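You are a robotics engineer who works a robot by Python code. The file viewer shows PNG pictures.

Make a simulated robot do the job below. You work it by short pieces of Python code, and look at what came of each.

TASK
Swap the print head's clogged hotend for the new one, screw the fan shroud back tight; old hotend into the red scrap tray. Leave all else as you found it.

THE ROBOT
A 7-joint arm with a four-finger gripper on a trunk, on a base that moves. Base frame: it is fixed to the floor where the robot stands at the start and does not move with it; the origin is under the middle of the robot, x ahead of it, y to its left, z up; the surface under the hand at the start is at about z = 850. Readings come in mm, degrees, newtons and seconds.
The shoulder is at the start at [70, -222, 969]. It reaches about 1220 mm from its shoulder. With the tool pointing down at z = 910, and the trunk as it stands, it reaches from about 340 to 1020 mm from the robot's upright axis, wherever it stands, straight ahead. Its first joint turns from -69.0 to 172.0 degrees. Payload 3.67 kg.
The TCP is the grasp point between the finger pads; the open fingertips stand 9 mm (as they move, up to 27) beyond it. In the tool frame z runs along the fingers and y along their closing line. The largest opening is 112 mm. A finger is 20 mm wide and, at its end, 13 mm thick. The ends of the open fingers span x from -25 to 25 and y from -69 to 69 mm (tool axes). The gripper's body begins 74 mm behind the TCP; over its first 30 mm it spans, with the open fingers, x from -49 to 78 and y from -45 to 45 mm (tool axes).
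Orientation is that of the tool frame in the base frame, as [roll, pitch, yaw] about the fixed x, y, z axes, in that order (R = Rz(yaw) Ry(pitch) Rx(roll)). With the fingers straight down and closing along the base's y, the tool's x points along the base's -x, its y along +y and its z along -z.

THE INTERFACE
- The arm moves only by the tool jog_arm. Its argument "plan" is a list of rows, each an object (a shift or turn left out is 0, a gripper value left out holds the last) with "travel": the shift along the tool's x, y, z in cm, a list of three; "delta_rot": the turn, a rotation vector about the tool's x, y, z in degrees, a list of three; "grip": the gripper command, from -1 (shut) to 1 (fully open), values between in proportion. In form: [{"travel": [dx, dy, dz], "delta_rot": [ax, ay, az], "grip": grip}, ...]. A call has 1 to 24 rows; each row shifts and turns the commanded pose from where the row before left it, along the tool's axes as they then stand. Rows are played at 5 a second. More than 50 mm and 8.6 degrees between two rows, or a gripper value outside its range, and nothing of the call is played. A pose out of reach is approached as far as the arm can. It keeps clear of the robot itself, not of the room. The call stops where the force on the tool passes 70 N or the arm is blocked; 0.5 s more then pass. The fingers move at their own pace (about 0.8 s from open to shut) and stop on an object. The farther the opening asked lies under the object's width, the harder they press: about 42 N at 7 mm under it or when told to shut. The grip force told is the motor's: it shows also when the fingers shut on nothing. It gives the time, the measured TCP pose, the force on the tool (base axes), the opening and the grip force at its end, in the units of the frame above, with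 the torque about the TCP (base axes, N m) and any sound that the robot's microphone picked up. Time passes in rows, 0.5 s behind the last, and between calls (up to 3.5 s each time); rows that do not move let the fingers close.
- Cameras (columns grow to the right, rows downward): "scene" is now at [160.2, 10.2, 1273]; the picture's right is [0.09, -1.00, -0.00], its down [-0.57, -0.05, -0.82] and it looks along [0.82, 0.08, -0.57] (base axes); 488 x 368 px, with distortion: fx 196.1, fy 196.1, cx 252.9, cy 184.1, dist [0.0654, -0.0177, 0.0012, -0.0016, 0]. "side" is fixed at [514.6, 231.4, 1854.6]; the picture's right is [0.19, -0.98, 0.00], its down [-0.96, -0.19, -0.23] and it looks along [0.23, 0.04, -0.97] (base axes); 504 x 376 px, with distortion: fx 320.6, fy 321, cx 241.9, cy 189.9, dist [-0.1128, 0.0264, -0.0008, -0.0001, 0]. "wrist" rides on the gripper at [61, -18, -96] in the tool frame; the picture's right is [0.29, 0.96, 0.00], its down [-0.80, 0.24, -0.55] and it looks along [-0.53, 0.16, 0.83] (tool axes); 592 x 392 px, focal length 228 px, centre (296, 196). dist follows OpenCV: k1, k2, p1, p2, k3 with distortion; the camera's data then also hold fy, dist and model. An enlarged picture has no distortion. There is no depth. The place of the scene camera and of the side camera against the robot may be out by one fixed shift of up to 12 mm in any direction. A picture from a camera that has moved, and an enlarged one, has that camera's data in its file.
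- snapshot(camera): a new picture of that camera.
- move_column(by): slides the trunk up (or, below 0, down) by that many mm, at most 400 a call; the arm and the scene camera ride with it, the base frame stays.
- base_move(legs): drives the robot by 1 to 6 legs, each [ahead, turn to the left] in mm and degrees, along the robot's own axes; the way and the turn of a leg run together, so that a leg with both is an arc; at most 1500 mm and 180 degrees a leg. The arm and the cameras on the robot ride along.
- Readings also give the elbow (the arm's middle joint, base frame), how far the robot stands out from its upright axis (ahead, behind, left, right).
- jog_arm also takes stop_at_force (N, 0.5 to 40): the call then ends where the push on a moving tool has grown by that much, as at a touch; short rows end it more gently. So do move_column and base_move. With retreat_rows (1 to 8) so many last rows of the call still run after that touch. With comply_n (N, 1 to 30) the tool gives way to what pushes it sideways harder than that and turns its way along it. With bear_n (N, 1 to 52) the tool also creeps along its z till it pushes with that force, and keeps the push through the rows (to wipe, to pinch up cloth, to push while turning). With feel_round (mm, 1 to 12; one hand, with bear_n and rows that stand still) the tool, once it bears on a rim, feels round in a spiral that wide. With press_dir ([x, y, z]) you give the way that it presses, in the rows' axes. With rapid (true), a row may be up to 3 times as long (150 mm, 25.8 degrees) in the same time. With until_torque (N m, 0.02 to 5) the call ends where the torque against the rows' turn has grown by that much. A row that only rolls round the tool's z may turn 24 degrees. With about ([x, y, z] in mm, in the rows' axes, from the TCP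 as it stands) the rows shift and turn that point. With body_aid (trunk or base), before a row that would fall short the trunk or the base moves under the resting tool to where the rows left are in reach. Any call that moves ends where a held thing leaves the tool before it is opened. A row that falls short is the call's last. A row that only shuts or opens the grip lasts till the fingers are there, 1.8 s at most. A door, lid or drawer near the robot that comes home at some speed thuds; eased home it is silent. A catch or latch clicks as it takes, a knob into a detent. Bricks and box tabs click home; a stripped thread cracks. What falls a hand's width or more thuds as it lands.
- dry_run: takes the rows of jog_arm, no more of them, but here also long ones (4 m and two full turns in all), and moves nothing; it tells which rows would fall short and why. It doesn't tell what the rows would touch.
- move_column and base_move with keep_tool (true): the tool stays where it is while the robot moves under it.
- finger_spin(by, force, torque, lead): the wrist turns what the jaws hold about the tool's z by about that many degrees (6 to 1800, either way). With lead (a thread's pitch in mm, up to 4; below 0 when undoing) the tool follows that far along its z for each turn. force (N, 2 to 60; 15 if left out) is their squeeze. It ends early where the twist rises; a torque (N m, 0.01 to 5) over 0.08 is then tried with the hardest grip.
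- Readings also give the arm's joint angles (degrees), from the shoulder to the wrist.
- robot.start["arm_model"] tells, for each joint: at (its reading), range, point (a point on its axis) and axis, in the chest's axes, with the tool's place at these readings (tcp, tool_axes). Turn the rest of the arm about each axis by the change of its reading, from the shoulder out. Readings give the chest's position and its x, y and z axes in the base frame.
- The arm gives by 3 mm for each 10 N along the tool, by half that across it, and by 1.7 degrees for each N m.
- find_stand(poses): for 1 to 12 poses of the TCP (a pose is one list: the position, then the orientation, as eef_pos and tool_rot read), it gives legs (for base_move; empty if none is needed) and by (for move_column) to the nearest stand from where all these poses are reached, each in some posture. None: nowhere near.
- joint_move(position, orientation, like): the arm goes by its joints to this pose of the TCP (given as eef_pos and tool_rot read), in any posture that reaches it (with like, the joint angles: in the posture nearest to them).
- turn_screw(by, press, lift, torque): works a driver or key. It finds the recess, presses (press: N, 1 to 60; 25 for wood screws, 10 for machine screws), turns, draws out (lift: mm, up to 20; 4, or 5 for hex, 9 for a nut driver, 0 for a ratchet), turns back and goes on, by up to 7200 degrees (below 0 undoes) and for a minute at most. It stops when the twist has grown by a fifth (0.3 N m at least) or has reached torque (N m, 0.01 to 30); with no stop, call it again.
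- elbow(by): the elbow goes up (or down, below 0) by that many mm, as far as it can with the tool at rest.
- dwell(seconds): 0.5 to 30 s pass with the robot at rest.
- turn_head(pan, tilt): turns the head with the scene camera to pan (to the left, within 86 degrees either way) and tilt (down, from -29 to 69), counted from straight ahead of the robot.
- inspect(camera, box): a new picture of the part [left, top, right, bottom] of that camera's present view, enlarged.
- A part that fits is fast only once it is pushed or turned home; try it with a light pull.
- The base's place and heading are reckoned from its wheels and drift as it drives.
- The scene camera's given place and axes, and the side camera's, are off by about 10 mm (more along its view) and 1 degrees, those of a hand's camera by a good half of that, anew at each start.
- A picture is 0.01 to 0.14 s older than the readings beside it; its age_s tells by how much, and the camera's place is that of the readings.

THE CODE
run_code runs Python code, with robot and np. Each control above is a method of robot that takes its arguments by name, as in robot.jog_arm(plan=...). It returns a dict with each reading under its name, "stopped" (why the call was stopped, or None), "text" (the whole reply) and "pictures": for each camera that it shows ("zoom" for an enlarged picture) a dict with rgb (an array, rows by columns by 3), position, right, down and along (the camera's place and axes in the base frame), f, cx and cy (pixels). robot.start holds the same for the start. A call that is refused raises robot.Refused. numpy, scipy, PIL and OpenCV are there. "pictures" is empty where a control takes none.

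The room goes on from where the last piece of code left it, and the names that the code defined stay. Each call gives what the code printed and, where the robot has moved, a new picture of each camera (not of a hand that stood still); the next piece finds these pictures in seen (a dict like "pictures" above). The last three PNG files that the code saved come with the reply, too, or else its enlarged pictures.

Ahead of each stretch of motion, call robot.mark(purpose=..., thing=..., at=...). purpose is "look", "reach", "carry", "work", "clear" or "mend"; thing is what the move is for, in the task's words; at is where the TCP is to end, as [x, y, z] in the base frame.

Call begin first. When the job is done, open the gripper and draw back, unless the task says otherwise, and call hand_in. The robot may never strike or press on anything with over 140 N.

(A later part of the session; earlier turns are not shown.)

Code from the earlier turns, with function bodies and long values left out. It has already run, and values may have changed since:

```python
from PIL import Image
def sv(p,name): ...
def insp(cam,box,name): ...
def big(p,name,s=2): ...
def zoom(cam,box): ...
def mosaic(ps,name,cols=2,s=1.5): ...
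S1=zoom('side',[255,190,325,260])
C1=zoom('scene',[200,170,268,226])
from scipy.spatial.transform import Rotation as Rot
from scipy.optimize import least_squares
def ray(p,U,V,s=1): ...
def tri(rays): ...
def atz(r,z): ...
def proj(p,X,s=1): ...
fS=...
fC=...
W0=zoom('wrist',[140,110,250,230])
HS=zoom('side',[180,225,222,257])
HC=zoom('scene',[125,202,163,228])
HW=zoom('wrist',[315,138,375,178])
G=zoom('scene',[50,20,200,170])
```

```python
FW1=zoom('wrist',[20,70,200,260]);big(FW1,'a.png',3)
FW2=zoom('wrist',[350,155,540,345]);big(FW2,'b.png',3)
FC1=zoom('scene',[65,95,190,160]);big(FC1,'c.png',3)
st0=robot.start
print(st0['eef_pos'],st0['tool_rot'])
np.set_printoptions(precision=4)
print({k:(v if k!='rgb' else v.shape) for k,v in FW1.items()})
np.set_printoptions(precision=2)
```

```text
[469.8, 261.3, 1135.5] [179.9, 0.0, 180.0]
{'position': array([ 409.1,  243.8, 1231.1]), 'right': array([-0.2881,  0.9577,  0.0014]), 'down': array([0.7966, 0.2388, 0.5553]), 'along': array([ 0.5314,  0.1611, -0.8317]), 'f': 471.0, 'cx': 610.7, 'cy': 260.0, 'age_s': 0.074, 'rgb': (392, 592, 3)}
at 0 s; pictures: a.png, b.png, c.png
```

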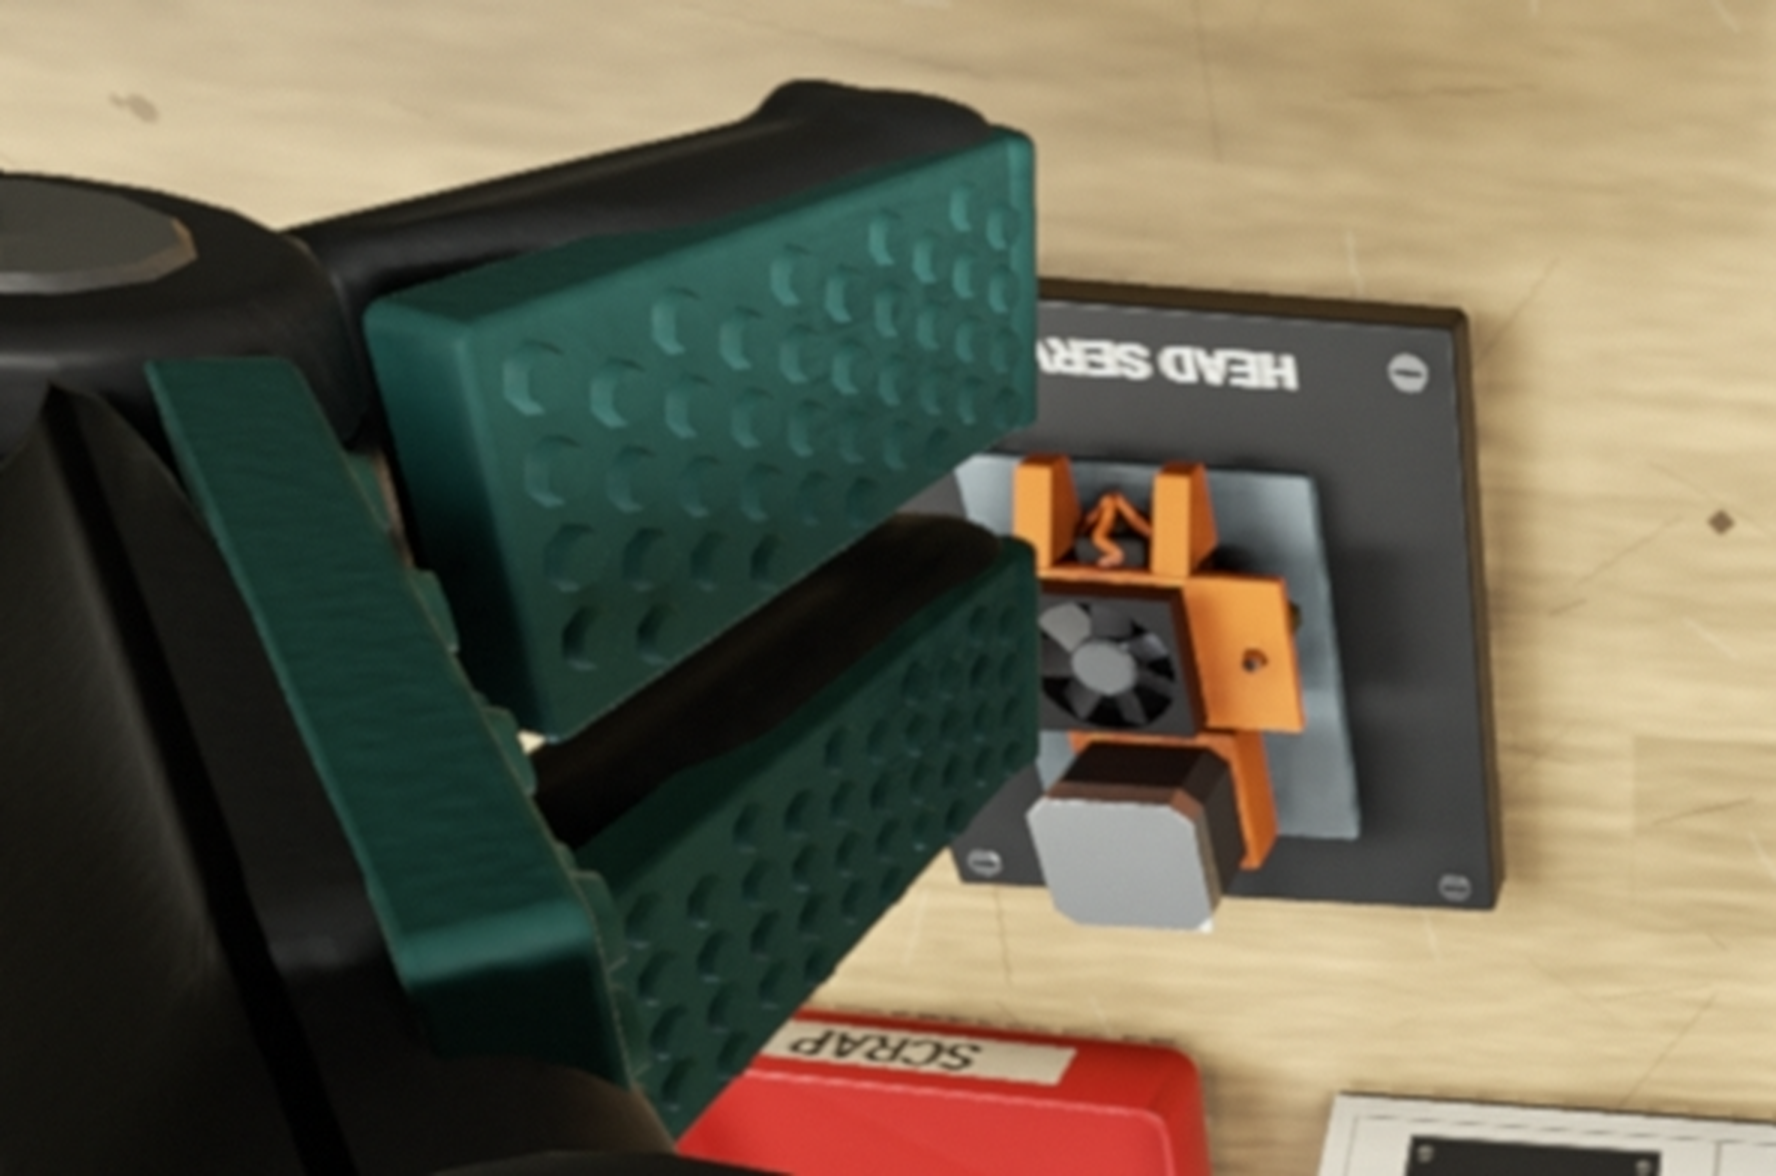

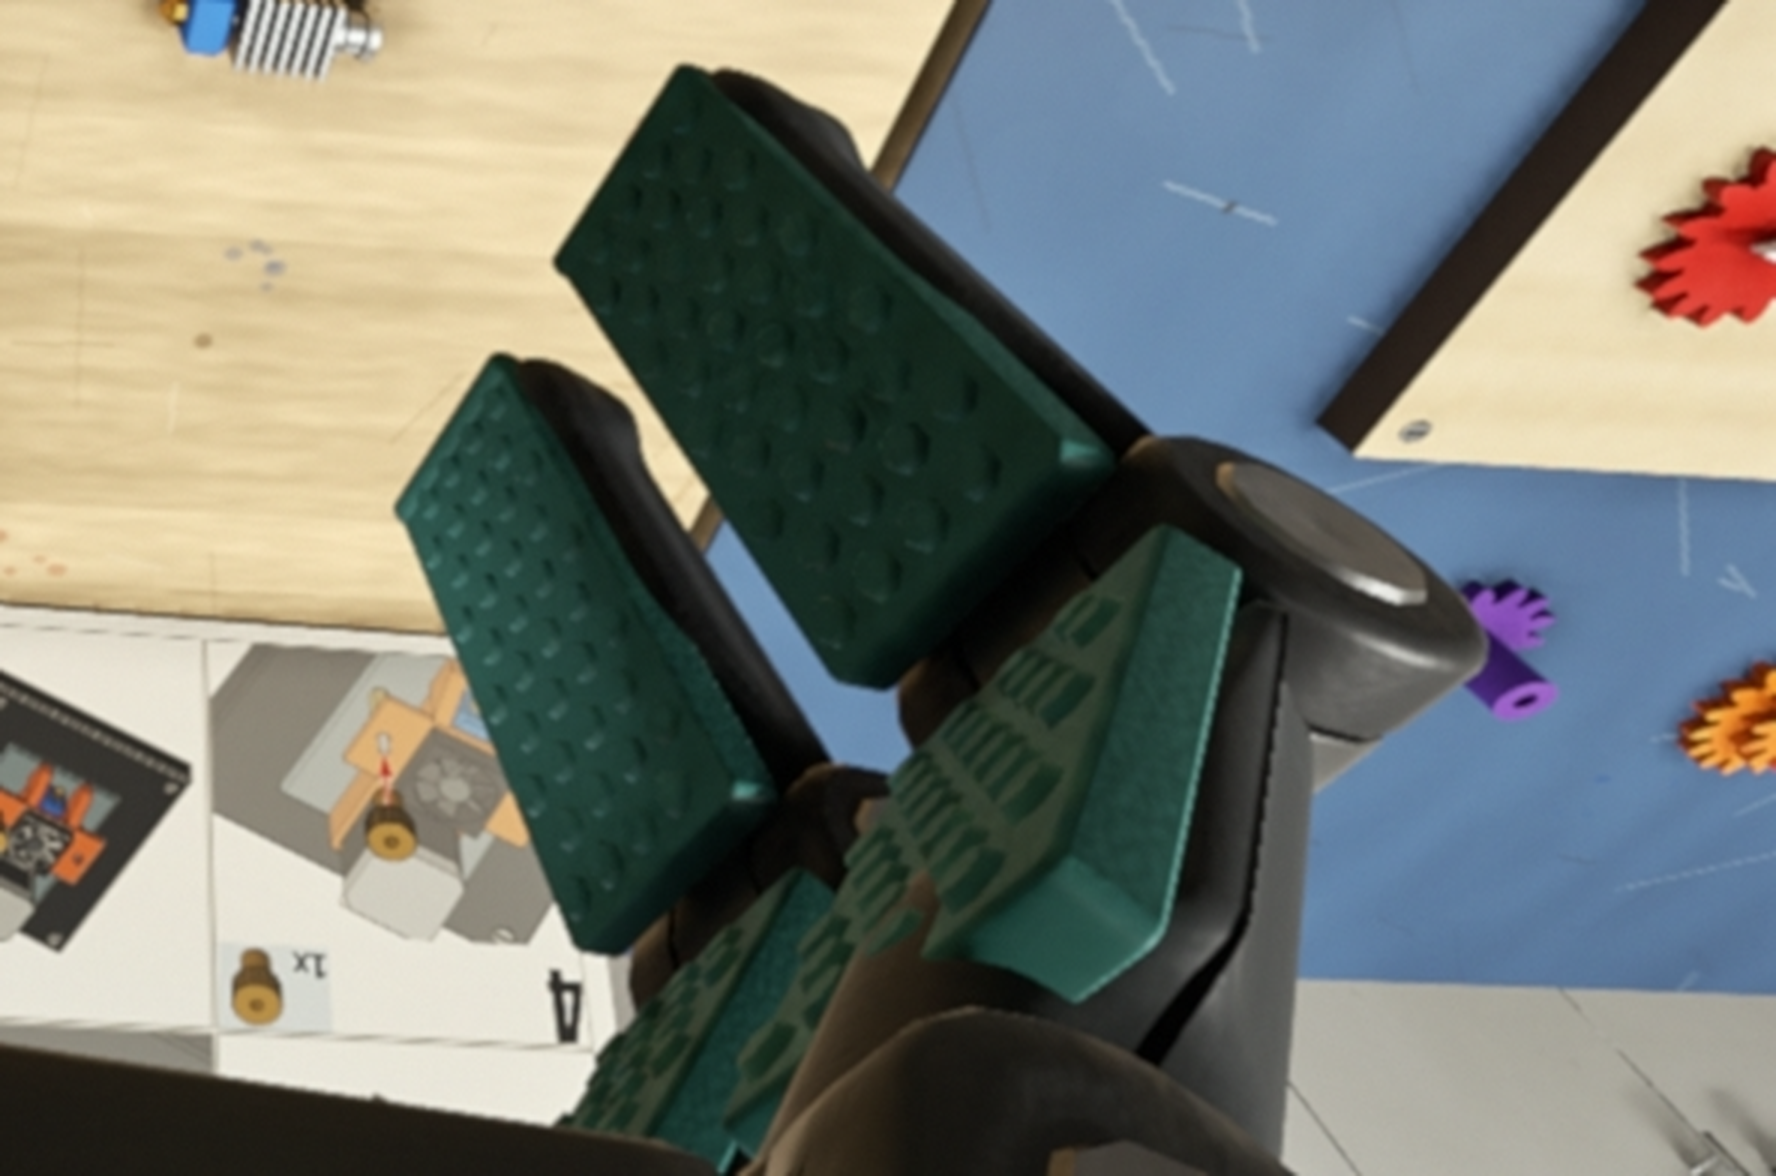

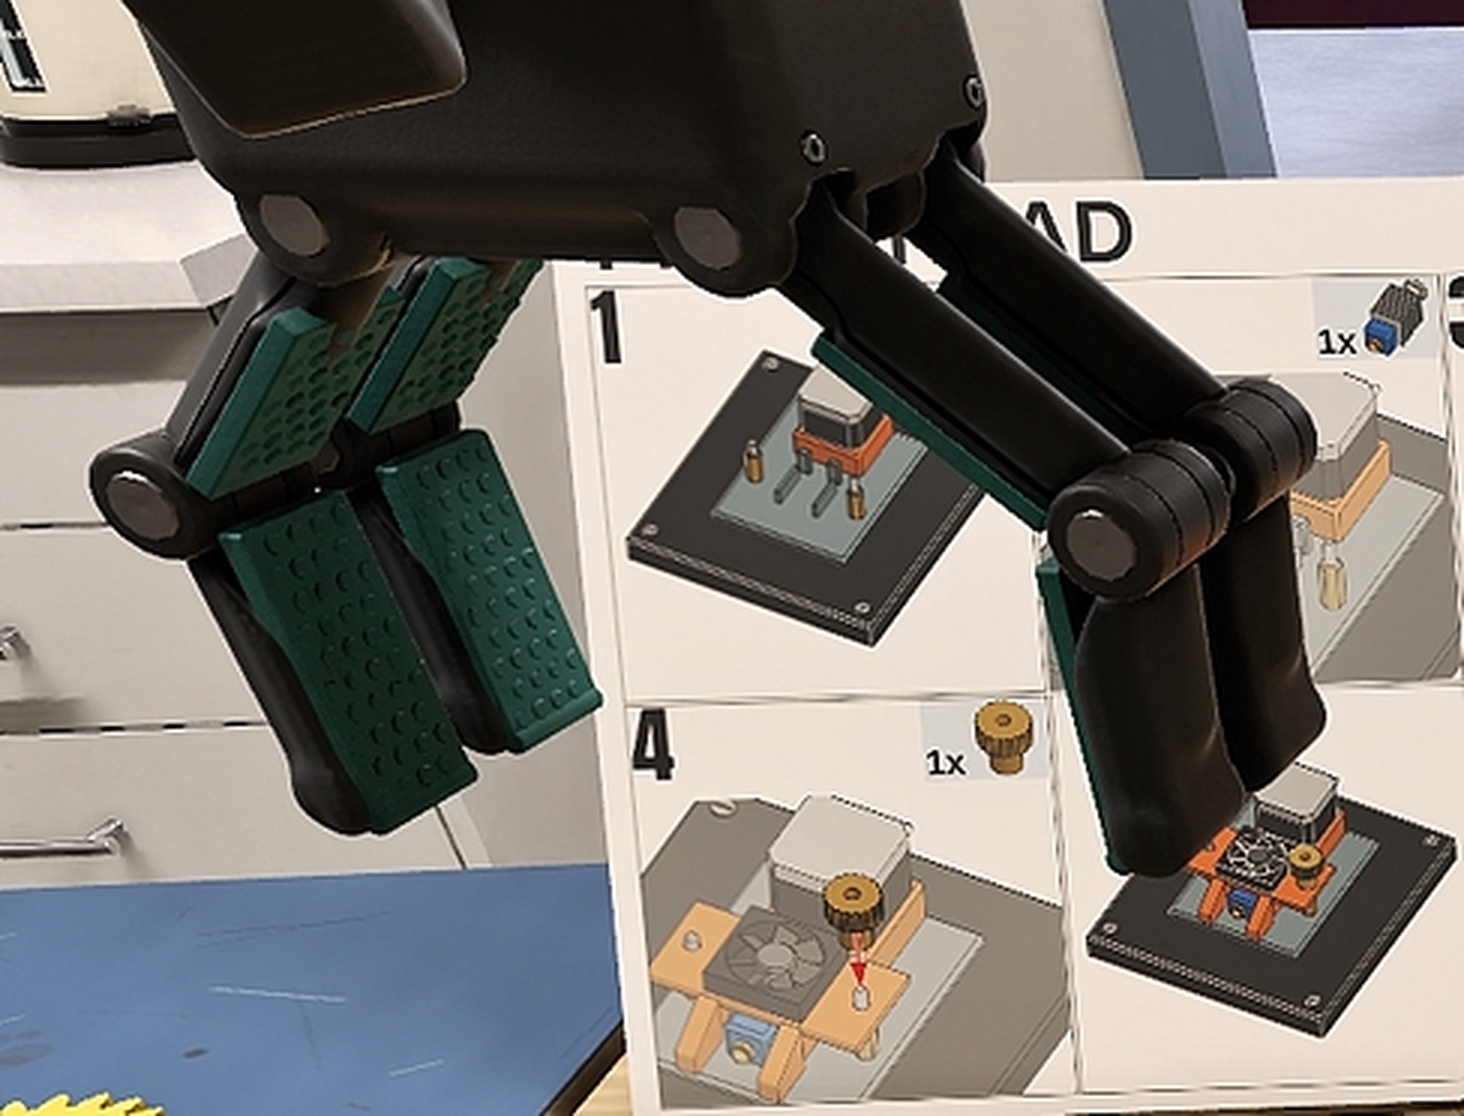

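```python
def pose_of(st): return np.array(st['eef_pos'],float),Rot.from_euler('xyz',st['tool_rot'],degrees=True).as_matrix()
def meta(p): return {k:(np.array(v,float) if k in('position','right','down','along') else v) for k,v in p.items() if k!='rgb'}
OBS=[]  # cam, meta, name, u, v, sigma(px in picture), pose or None
def add(cam,p,d,s,st=None,sig=0.7):
    for k,(U,V) in d.items(): OBS.append((cam,meta(p),k,U/s,V/s,sig,pose_of(st) if st is not None else None))
add('side',S1,fS,3);add('scene',C1,fC,3)
add('wrist',W0,dict(sNL=(1206,199),sFL=(1280,1014),sFR=(535,974),pin=(957,660),hub=(724,664),shNL=(1005,529),shFL=(1037,766),fanNL=(828,561),dL=(838,361),dR=(612,346)),3)
# motor top corners
add('side',S1,dict(m1=(676,416),m2=(849,409),m3=(877,377),m4=(835,182),m5=(661,188),m6=(645,386)),3)
add('scene',C1,dict(m1=(598,217),m2=(789,204),m3=(819,183),m4=(779,70),m5=(596,81),m6=(565,200)),3)
add('wrist',W0,dict(m1=(826,884),m2=(631,873),m3=(605,897),m4=(688,1072),m6=(866,912)),3)
# new hotend
add('side',HS,dict(tip=(564,299),h1=(279,225),h2=(427,229),h3=(420,353),h4=(272,349)),1.5)
add('scene',HC,dict(tip=(1470-888,267),h1=(1147-888,179),h2=(1319-888,173),h3=(1267-888,271),h4=(1089-888,277)),1.5)
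add('wrist',HW,dict(tip=(177,859-588),h1=(575,1030-588),h2=(363,1005-588),h3=(407,837-588),h4=(626,864-588)),1.5)
# fingers: names 'T:<set>:<kind>:<sx>:<sy>'
add('wrist',FW1,{'T:a:o:1:-1':(1033,135),'T:a:i:1:-1':(1034,422),'T:a:i:-1:-1':(1036,542),'T:a:o:-1:-1':(1036,757)},3,st0,1.5)
add('wrist',FW2,{'T:a:o:1:1':(680,66),'T:a:i:1:1':(554,263),'T:a:i:-1:1':(494,354),'T:a:o:-1:1':(394,510)},3,st0,1.5)
add('scene',FC1,{'T:a:o:1:1':(380,830),'T:a:i:1:1':(477,778),'T:a:i:-1:1':(523,747),'T:a:o:-1:1':(603,703)},3,st0,1.2)
add('scene',FC1,{'T:a:u:1:1':(293,224),'T:a:u:1:-1':(705,237),'T:a:l:1:1':(141,506),'T:a:l:1:-1':(1101,546)},3,st0,0.7)
TP={'xo':(24.5,1),'xi':(5,1),'xu':(28,6),'yu':(30,10),'zu':(-75,10),'xl':(26,4),'a_y':(56.1,0.7),'a_z':(8.7,0.7),'a_yl':(68,10),'a_zl':(-40,10)}
PRI={'wrist':(0.6,5),'scene':(1,10),'side':(1,10)}
EXTRA=[]  # functions of points -> residual list
def corr(p,c):
    R=np.column_stack([p['right'],p['down'],p['along']]);u,_,vt=np.linalg.svd(R);R=u@vt
    R2=R@Rot.from_rotvec(np.radians(c[:3])).as_matrix()
    q=dict(p);q['position']=np.array(p['position'])+R@c[3:];q['right'],q['down'],q['along']=R2.T;return q
def tpt(name,T):
    _,s,k,sx,sy=name.split(':');sx=int(sx);sy=int(sy)
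    if k in'oi': return np.array([sx*T['x'+k],sy*T[s+'_y'],T[s+'_z']])
    if k=='u': return np.array([sx*T['xu'],sy*T['yu'],T['zu']])
    if k=='l': return np.array([sx*T['xl'],sy*T[s+'_yl'],T[s+'_zl']])
CAL={c:np.zeros(6) for c in PRI};P={}
def BA(verbose=True):
    global CAL,P,TV,COV,IDX
    from collections import Counter
    cnt=Counter(o[2] for o in OBS if not o[2].startswith('T:'))
    names=[n for n in cnt if cnt[n]>1];tk=list(TP);cams=list(PRI)
    obs=[o for o in OBS if o[2].startswith('T:') or o[2] in names]
    x0=np.concatenate([CAL[c] for c in cams]+[[TP[k][0] for k in tk]]+[tri([ray(corr(o[1],CAL[o[0]]),o[3],o[4]) for o in obs if o[2]==n])[0] for n in names])
    Rs=[]
    for o in obs:
        R=np.column_stack([o[1]['right'],o[1]['down'],o[1]['along']]);u,_,vt=np.linalg.svd(R);Rs.append(u@vt)
    def un(x):
        C={c:x[6*i:6*i+6] for i,c in enumerate(cams)};n=6*len(cams)
        T=dict(zip(tk,x[n:n+len(tk)]));n+=len(tk)
        return C,T,{k:x[n+3*i:n+3*i+3] for i,k in enumerate(names)}
    def res(x):
        C,T,Q=un(x);r=[];CR={c:Rot.from_rotvec(np.radians(C[c][:3])).as_matrix() for c in cams}
        for o,R in zip(obs,Rs):
            X=o[6][0]+o[6][1]@tpt(o[2],T) if o[2].startswith('T:') else Q[o[2]]
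            p=o[1];d=CR[o[0]].T@(R.T@(X-p['position'])-C[o[0]][3:])
            r+=[(p['cx']+p['f']*d[0]/d[2]-o[3])/o[5],(p['cy']+p['f']*d[1]/d[2]-o[4])/o[5]]
        for c in cams: r+=list(C[c][:3]/PRI[c][0])+list(C[c][3:]/PRI[c][1])
        r+=[(T[k]-TP[k][0])/TP[k][1] for k in tk]
        for f in EXTRA: r+=list(f(Q))
        return np.array(r)
    so=least_squares(res,x0,loss='soft_l1',f_scale=2)
    CAL,TV,P=un(so.x);r=res(so.x)
    sd=np.sqrt(np.diag(np.linalg.inv(so.jac.T@so.jac)));Cs,Ts,Ps=un(sd)
    if verbose:
        print('rms',np.sqrt(np.mean(r[:2*len(obs)]**2)))
        for i,o in enumerate(obs):
            if np.hypot(*r[2*i:2*i+2])>2.5: print(' out',o[0],o[2],r[2*i:2*i+2])
        for c in cams: print(c,CAL[c],Cs[c])
        print({k:round(float(v),1) for k,v in TV.items()})
        for k in names: print(k,P[k],Ps[k])
EXTRA.append(lambda Q:[(Q[k][2]-Q['sFL'][2])/0.2 for k in('sFR','sNL','sNR')]+[(Q[k][2]-Q['m1'][2])/0.3 for k in('m2','m3','m4','m5','m6')]+[(Q[k][2]-Q['h1'][2])/0.3 for k in('h2','h3','h4')])
BA()
```

```text
rms 0.34085996140523717
wrist [-0.02  0.44  0.05  3.46  3.14  7.13] [0.24 0.2  0.11 0.52 0.67 1.28]
scene [ -0.22  -0.56  -0.54  -1.48  -0.25 -19.3 ] [0.17 0.2  0.1  2.75 1.55 4.01]
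side [-0.24 -0.59  0.39 -5.73  7.64 11.85] [0.43 0.27 0.15 4.13 6.36 8.1 ]
{'xo': 25.0, 'xi': 5.1, 'xu': 26.6, 'yu': 27.7, 'zu': -77.4, 'xl': 26.2, 'a_y': 56.5, 'a_z': 8.6, 'a_yl': 68.9, 'a_zl': -39.8}
sFL [713.32 218.43 872.89] [4.1  1.26 3.85]
sFR [744.95  76.67 872.9 ] [4.53 2.38 3.86]
sNL [552.44 182.61 872.9 ] [2.18 1.13 3.84]
sNR [583.92  40.76 872.87] [2.62 2.59 3.85]
nut [641.93  92.6  927.26] [3.06 2.03 3.16]
pin [626.52 160.5  908.09] [2.9  1.35 3.37]
hub [634.33 126.32 912.6 ] [2.99 1.68 3.33]
shFL [645.93 173.74 903.48] [3.14 1.28 3.44]
shNL [603.64 164.4  902.58] [2.65 1.29 3.42]
shNR [622.85  79.08 902.2 ] [2.93 2.18 3.48]
fanNL [610.83 141.31 912.86] [2.7  1.5  3.31]
fanNR [619.04 102.84 913.17] [2.84 1.91 3.32]
fanFR [657.67 111.19 913.49] [3.28 1.87 3.35]
dL [588.09 133.59 890.67] [2.54 1.57 3.59]
dR [595.46 100.12 890.96] [2.64 1.92 3.62]
m1 [662.05 148.42 926.63] [3.26 1.49 3.16]
m2 [668.98 118.13 926.65] [3.35 1.79 3.16]
m3 [675.46 114.1  926.65] [3.44 1.84 3.16]
m4 [709.75 127.06 926.6 ] [3.86 1.76 3.17]
m5 [702.78 157.65 926.62] [3.76 1.49 3.17]
m6 [666.25 154.84 926.6 ] [3.31 1.43 3.16]
tip [552.74 349.78 862.84] [2.2  1.68 3.86]
h1 [555.5  399.66 873.3 ] [2.2  2.21 3.71]
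h2 [559.59 374.4  873.4 ] [2.24 1.93 3.72]
h3 [538.74 370.96 873.17] [2.02 1.86 3.71]
h4 [534.59 396.24 873.23] [1.98 2.14 3.7 ]
at 0 s; pictures: none, as the robot has not moved
```

```python
ST=robot.start
def Ryaw(y): return Rot.from_euler('xyz',[180,0,y],degrees=True).as_matrix()
CMD=[np.array(ST['eef_pos'],float),pose_of(ST)[1]]
def g_of(w): return float(np.clip(w/56.0-1,-1,1))
def mkrows(poses,p0,R0,grips=None):
    rows=[];p,R=p0,R0
    for i,(q,Q) in enumerate(poses):
        r={'travel':[float(a) for a in R.T@(q-p)/10],'delta_rot':[float(a) for a in Rot.from_matrix(R.T@Q).as_rotvec(degrees=True)]}
        if grips is not None and grips[i] is not None: r['grip']=grips[i]
        rows.append(r);p,R=q,Q
    return rows
def curve(pts,rad=30):
    pts=[np.array(a,float) for a in pts];out=[pts[0]]
    for i in range(1,len(pts)-1):
        a,b,c=pts[i-1:i+2];la=np.linalg.norm(b-a);lc=np.linalg.norm(c-b)
        r=rad[i-1] if hasattr(rad,'__len__') else rad
        ra=min(r,la*(1 if i==1 else .5));rc=min(r,lc*(1 if i==len(pts)-2 else .5))
        A=b+(a-b)/la*ra;C=b+(c-b)/lc*rc
        out+=[(1-t)**2*A+2*t*(1-t)*b+t*t*C for t in np.linspace(0,1,20)]
    out.append(pts[-1]);out=np.array(out)
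    s=np.r_[0,np.cumsum(np.linalg.norm(np.diff(out,axis=0),axis=1))]
    return out,s
def plan(pts,R1=None,step=32,rad=30,rot=(0,1),n=None,start=None):
    p0,R0=start if start is not None else CMD
    if R1 is None:R1=R0
    out,s=curve([p0]+list(pts),rad);L=s[-1]
    rv=Rot.from_matrix(R0.T@R1).as_rotvec()
    N=n or 2
    while True:
        t=np.arange(1,N+1)/N;f=0.25*t+0.75*(0.5-0.5*np.cos(np.pi*t))
        ps=np.array([np.interp(f*L,s,out[:,k]) for k in range(3)]).T
        a=np.clip((f-rot[0])/(rot[1]-rot[0]),0,1)
        if np.max(np.diff(np.r_[0,f]))*L<=step and np.max(np.diff(np.r_[0,a]))*np.degrees(np.linalg.norm(rv))<=8.3: break
        N+=1
    return [(ps[i],R0@Rot.from_rotvec(rv*a[i]).as_matrix()) for i in range(N)]
def show(r):
    print({k:r.get(k) for k in('stopped','t','eef_pos','tool_rot','force','torque','opening','gripper_force','joint angles','chest position')})
def run(poses,grips=None,text=False,**kw):
    global ST
    rows=mkrows(poses,CMD[0],CMD[1],grips)
    r=robot.jog_arm(plan=rows,**kw);ST=r
    if r['stopped'] or 'bear_n' in kw or 'comply_n' in kw: CMD[:]=list(pose_of(r))
    else: CMD[:]=[poses[-1][0].copy(),poses[-1][1].copy()]
    print(r['text']) if text else show(r)
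    print('cmd',CMD[0],'rows',len(rows))
    return r
YH=192.5
ps=plan([[642,92.6,1060],[642,92.6,995]],Ryaw(YH),rad=60,step=40)
print(len(ps));print(robot.dry_run(plan=mkrows(ps,*CMD))['text'])
seq=[(np.array(a,float),Ryaw(y)) for a,y in [([642,92.6,946],YH),([642,92.6,946],YH+90),([642,92.6,946],YH),([590,-20,900],YH),([634,126,910],YH),([565,111,900],YH),([850,60,920],YH),([547,385,960],279),([547,385,885],279)]]
print(robot.dry_run(plan=mkrows(seq,*CMD))['text'])
TS=zoom('side',[285,115,365,180]);TC=zoom('scene',[232,143,294,180]);mosaic([TS,TC],'a.png',s=1.8)
```

```text
11
every row is in reach
would fall short: row 2, 3, 8, 9 (row 2: joint 6, 7 at its end (1 is at the shoulder); short by 1.0 mm and 23.0 degrees; another posture of the arm reaches the last pose; with body_aid the robot looks for a place from which the rows are in reach)
at 0 s; pictures: scene, wrist, side, a.png
```

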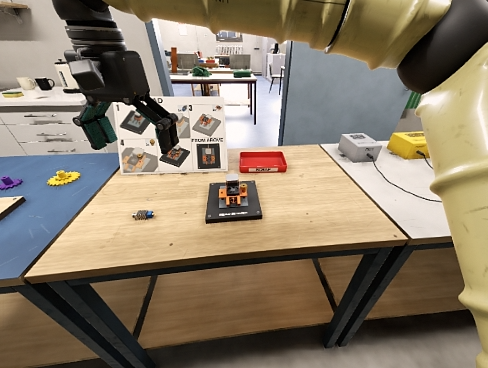

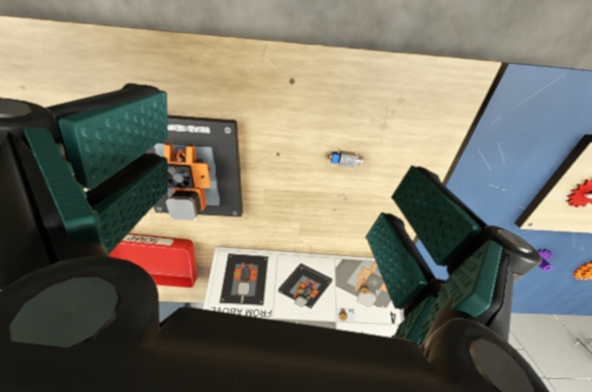

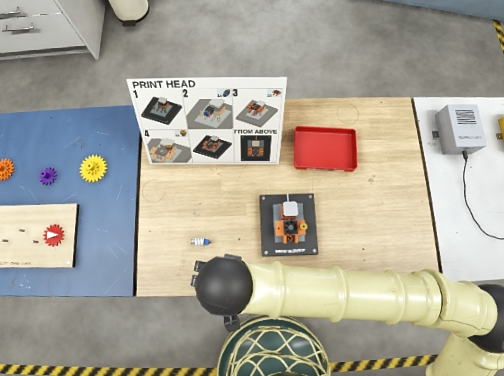

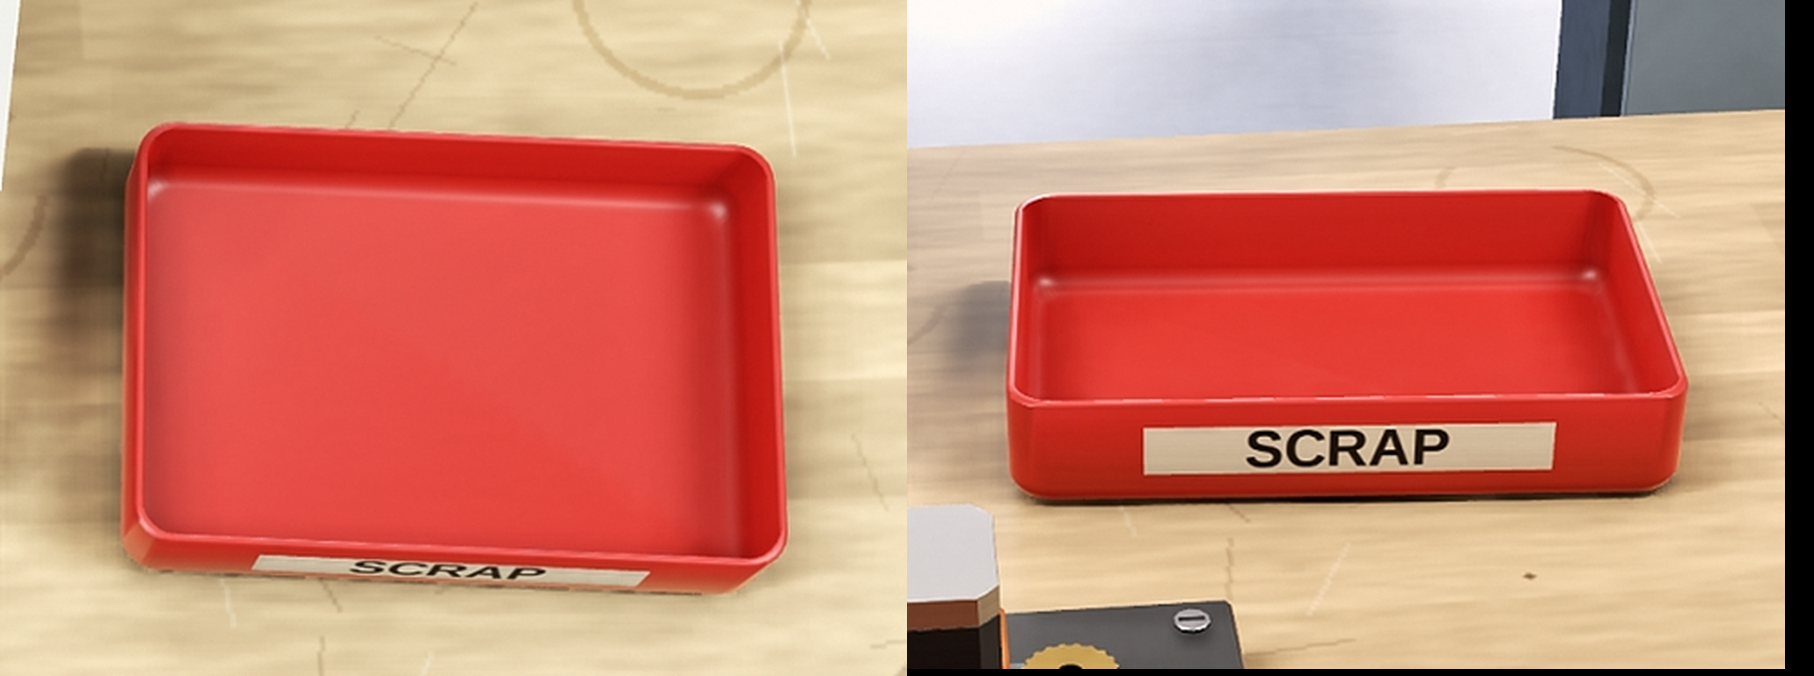

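```python
def dr(lst):
    seq=[(np.array(a,float),Ryaw(y)) for a,y in lst]
    print(robot.dry_run(plan=mkrows(seq,*CMD))['text'])
dr([([642,92.6,946],YH),([850,60,920],YH),([547,385,960],279),([547,385,885],279)])
dr([([642,92.6,946],YH),([850,60,920],YH),([547,385,960],265),([547,385,885],265),([547,385,885],279)])
dr([([642,92.6,946],YH),([850,60,920],YH),([547,385,960],99),([547,385,885],99),([634,126,980],12.5),([634,126,910],12.5)])
dr([([642,92.6,1000],90),([642,92.6,946],12.5),([642,92.6,946],102.5),([642,92.6,946],12.5),([642,92.6,946],-77.5),([642,92.6,946],12.5),([590,-20,900],12.5),([565,111,900],12.5),([850,60,890],12.5),([547,385,960],99),([547,385,885],99),([634,126,980],12.5),([634,126,910],12.5)])
def cc(cam,p): return corr(meta(p),CAL[cam])
for n,a,b in [('NL',(145,528),(1018-907,400)),('NR',(777,552),(1680-907,390)),('FR',(765,155),(1615-907,194)),('FL',(147,132),(1025-907,201))]:
    print(n,tri([ray(cc('side',TS),*a,1.8),ray(cc('scene',TC),*b,1.8)]))
```

```text
would fall short: row 3, 4 (row 3: joint 7 at its end (1 is at the shoulder); short by 71.0 mm and 14.0 degrees; another posture of the arm reaches the last pose; with body_aid the robot looks for a place from which the rows are in reach)
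would fall short: row 5 (row 5: joint 7 at its end (1 is at the shoulder); short by 0.0 mm and 9.0 degrees; another posture of the arm reaches the last pose; with body_aid the robot looks for a place from which the rows are in reach)
every row is in reach
every row is in reach
NL (array([832.15, 137.  , 885.77]), [0.05098499208478368, 0.050984992084729744])
NR (array([859.67, -52.7 , 885.51]), [0.08376650050645493, 0.08376650050639955])
FR (array([988.44, -35.53, 885.43]), [0.13737343904618793, 0.1373734390461882])
FL (array([960.96, 155.71, 885.84]), [0.058818379620155355, 0.058818379620087034])
at 0 s; pictures: scene, wrist, side
```

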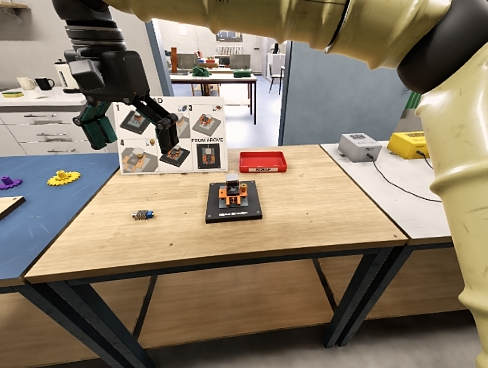

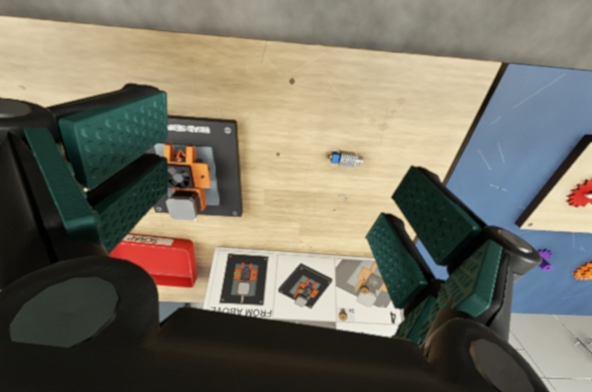

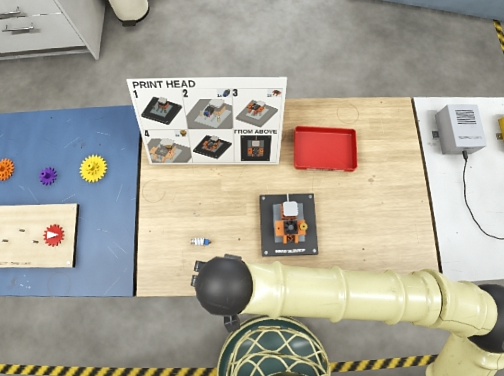

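```python
def prof(N,ramp):
    t=(np.arange(N)+.5)/N;v=np.clip(np.minimum(t,1-t)/ramp,0,1)*0.85+0.15
    return np.cumsum(v)/v.sum()
def plan(pts,R1=None,step=32,rad=30,rot=(0,1),n=None,start=None,ramp=0.3):
    p0,R0=start if start is not None else CMD
    if R1 is None:R1=R0
    out,s=curve([p0]+list(pts),rad);L=s[-1]
    rv=Rot.from_matrix(R0.T@R1).as_rotvec()
    N=n or 2
    while True:
        f=prof(N,ramp)
        ps=np.array([np.interp(f*L,s,out[:,k]) for k in range(3)]).T
        a=np.clip((f-rot[0])/(rot[1]-rot[0]),0,1)
        if np.max(np.diff(np.r_[0,f]))*L<=step and np.max(np.diff(np.r_[0,a]))*np.degrees(np.linalg.norm(rv))<=8.4: break
        N+=1
    return [(ps[i],R0@Rot.from_rotvec(rv*a[i]).as_matrix()) for i in range(N)]
def vert(r,xy): # height at which a ray passes a vertical line
    o,d=r;t=((np.array(xy[:2])-o[:2])@d[:2])/(d[:2]@d[:2]);return o+t*d
w=cc('wrist',W0);c=cc('scene',C1)
a=atz(ray(w,858,517,3),900.5);print('duct root top',a,'bottom',vert(ray(w,903,467,3),a))
a=atz(ray(w,862,362,3),890.7);print('duct tip top',a,'bottom',vert(ray(w,882,342,3),a))
a,e=tri([ray(w,1277,130,3),ray(c,165,975,3)]);print('plate top',a,e,'bottom',vert(ray(c,178,1070,3),a),vert(ray(w,1303,97,3),a))
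print('shroud underside',vert(ray(c,428,563,3),P['shNL']))
print('nut base',vert(ray(c,924,432,3),P['nut']))
YH=12.5
ps=plan([[642,92.6,1060],[642,92.6,990]],Ryaw(YH),rad=60,step=40,ramp=0.15)
print(len(ps));print(robot.dry_run(plan=mkrows(ps,*CMD))['text'])
robot.mark(purpose='reach',thing='thumb nut of the fan shroud',at=[642,92.6,946])
N=len(ps);r=run(ps,[g_of(112+(38-112)*min(1,(i+1)/12)) for i in range(N)],text=True)
```

```text
duct root top [609.05 141.41 900.5 ] bottom [609.19 141.65 880.92]
duct tip top [587.19 137.44 890.7 ] bottom [587.22 137.48 882.09]
plate top [539.37 190.89 871.33] [0.5731273741893522, 0.573127374189276] bottom [539.29 191.06 852.18] [539.53 191.24 850.63]
shroud underside [603.59 164.54 899.82]
nut base [641.96  92.45 902.38]
23
every row is in reach
t: 5.0
eef_pos: [643.9, 91.6, 989.3]
tool_rot: [179.9, 0.1, 12.3]
force: [-0.1, -0.3, -0.2]
torque: [0.0, 0.02, 0.01]
opening: 37.4
gripper_force: 0.0
joint angles: [140.6, 12.5, 55.8, 100.4, 138.6, 69.6, 50.5]
elbow: [413.8, -303.6, 1352.1]
joints allow a turn about the tool's z of: [140.0, -240.0]
trunk travel left (down, up): [-417.0, 423.0]
robot x, y, heading: [0.7, -0.1, 0.0]
stands out: [725.0, 280.0, 300.0, 387.0]
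chest position: [-0.3, 0.3, 968.8]
chest axes: [[1.0, 0.0, -0.0002], [0.0, 1.0, 0.0001], [0.0002, -0.0001, 1.0]]
head pan, tilt: [5.4, 34.8]
cmd [642.   92.6 990. ] rows 23
at 5 s; pictures: scene, wrist, side
```

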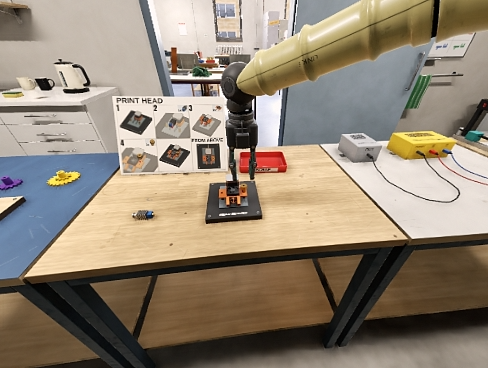

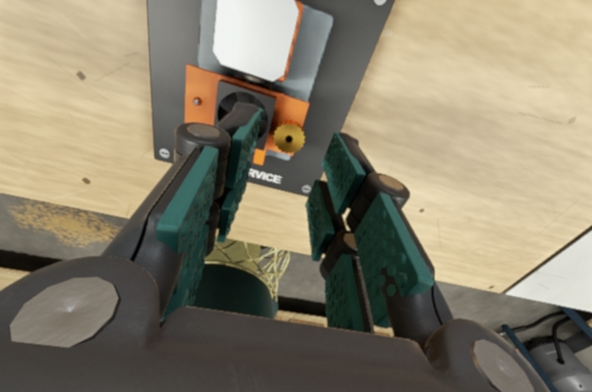

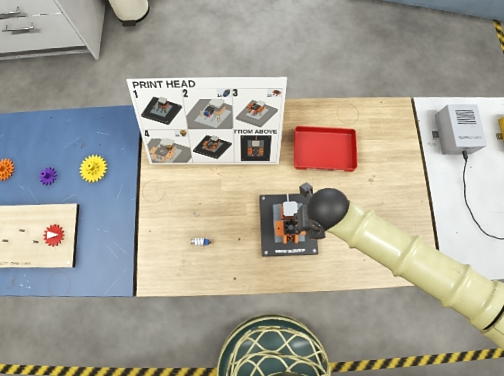

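```python
def zs(cam,box):
    global ST
    r=robot.inspect(camera=cam,box=box);p=r['pictures']['zoom']
    if 'eef_pos' in r: ST=r
    return p
r=robot.inspect(camera='wrist',box=[150,0,400,200]);print(r['text']);W1=r['pictures']['zoom'];big(W1,'a.png',3)
r2=robot.snapshot(camera='wrist');print(r2['text'])
W1f=zs('wrist',[200,90,370,210]);big(W1f,'b.png',3)
C2=zs('scene',[205,140,275,200]);big(C2,'c.png',3)
print(meta(W1));print(meta(C2))
```

```text
1.96 times; it has an f, cx and cy of its own
taken
{'position': array([ 699.3,  124.6, 1085.4]), 'right': array([ 0.49, -0.87,  0.  ]), 'down': array([-0.73, -0.4 ,  0.56]), 'along': array([-0.48, -0.27, -0.83]), 'f': 447.5, 'cx': 337.2, 'cy': 384.2, 'age_s': 0.08}
{'position': array([ 160.2,   10.2, 1273.3]), 'right': array([ 0.09, -1.  , -0.  ]), 'down': array([-0.57, -0.05, -0.82]), 'along': array([ 0.82,  0.08, -0.57]), 'f': 1219.5, 'cx': 323.5, 'cy': 273.4, 'age_s': 0.079}
at 5 s; pictures: a.png, b.png, c.png
```

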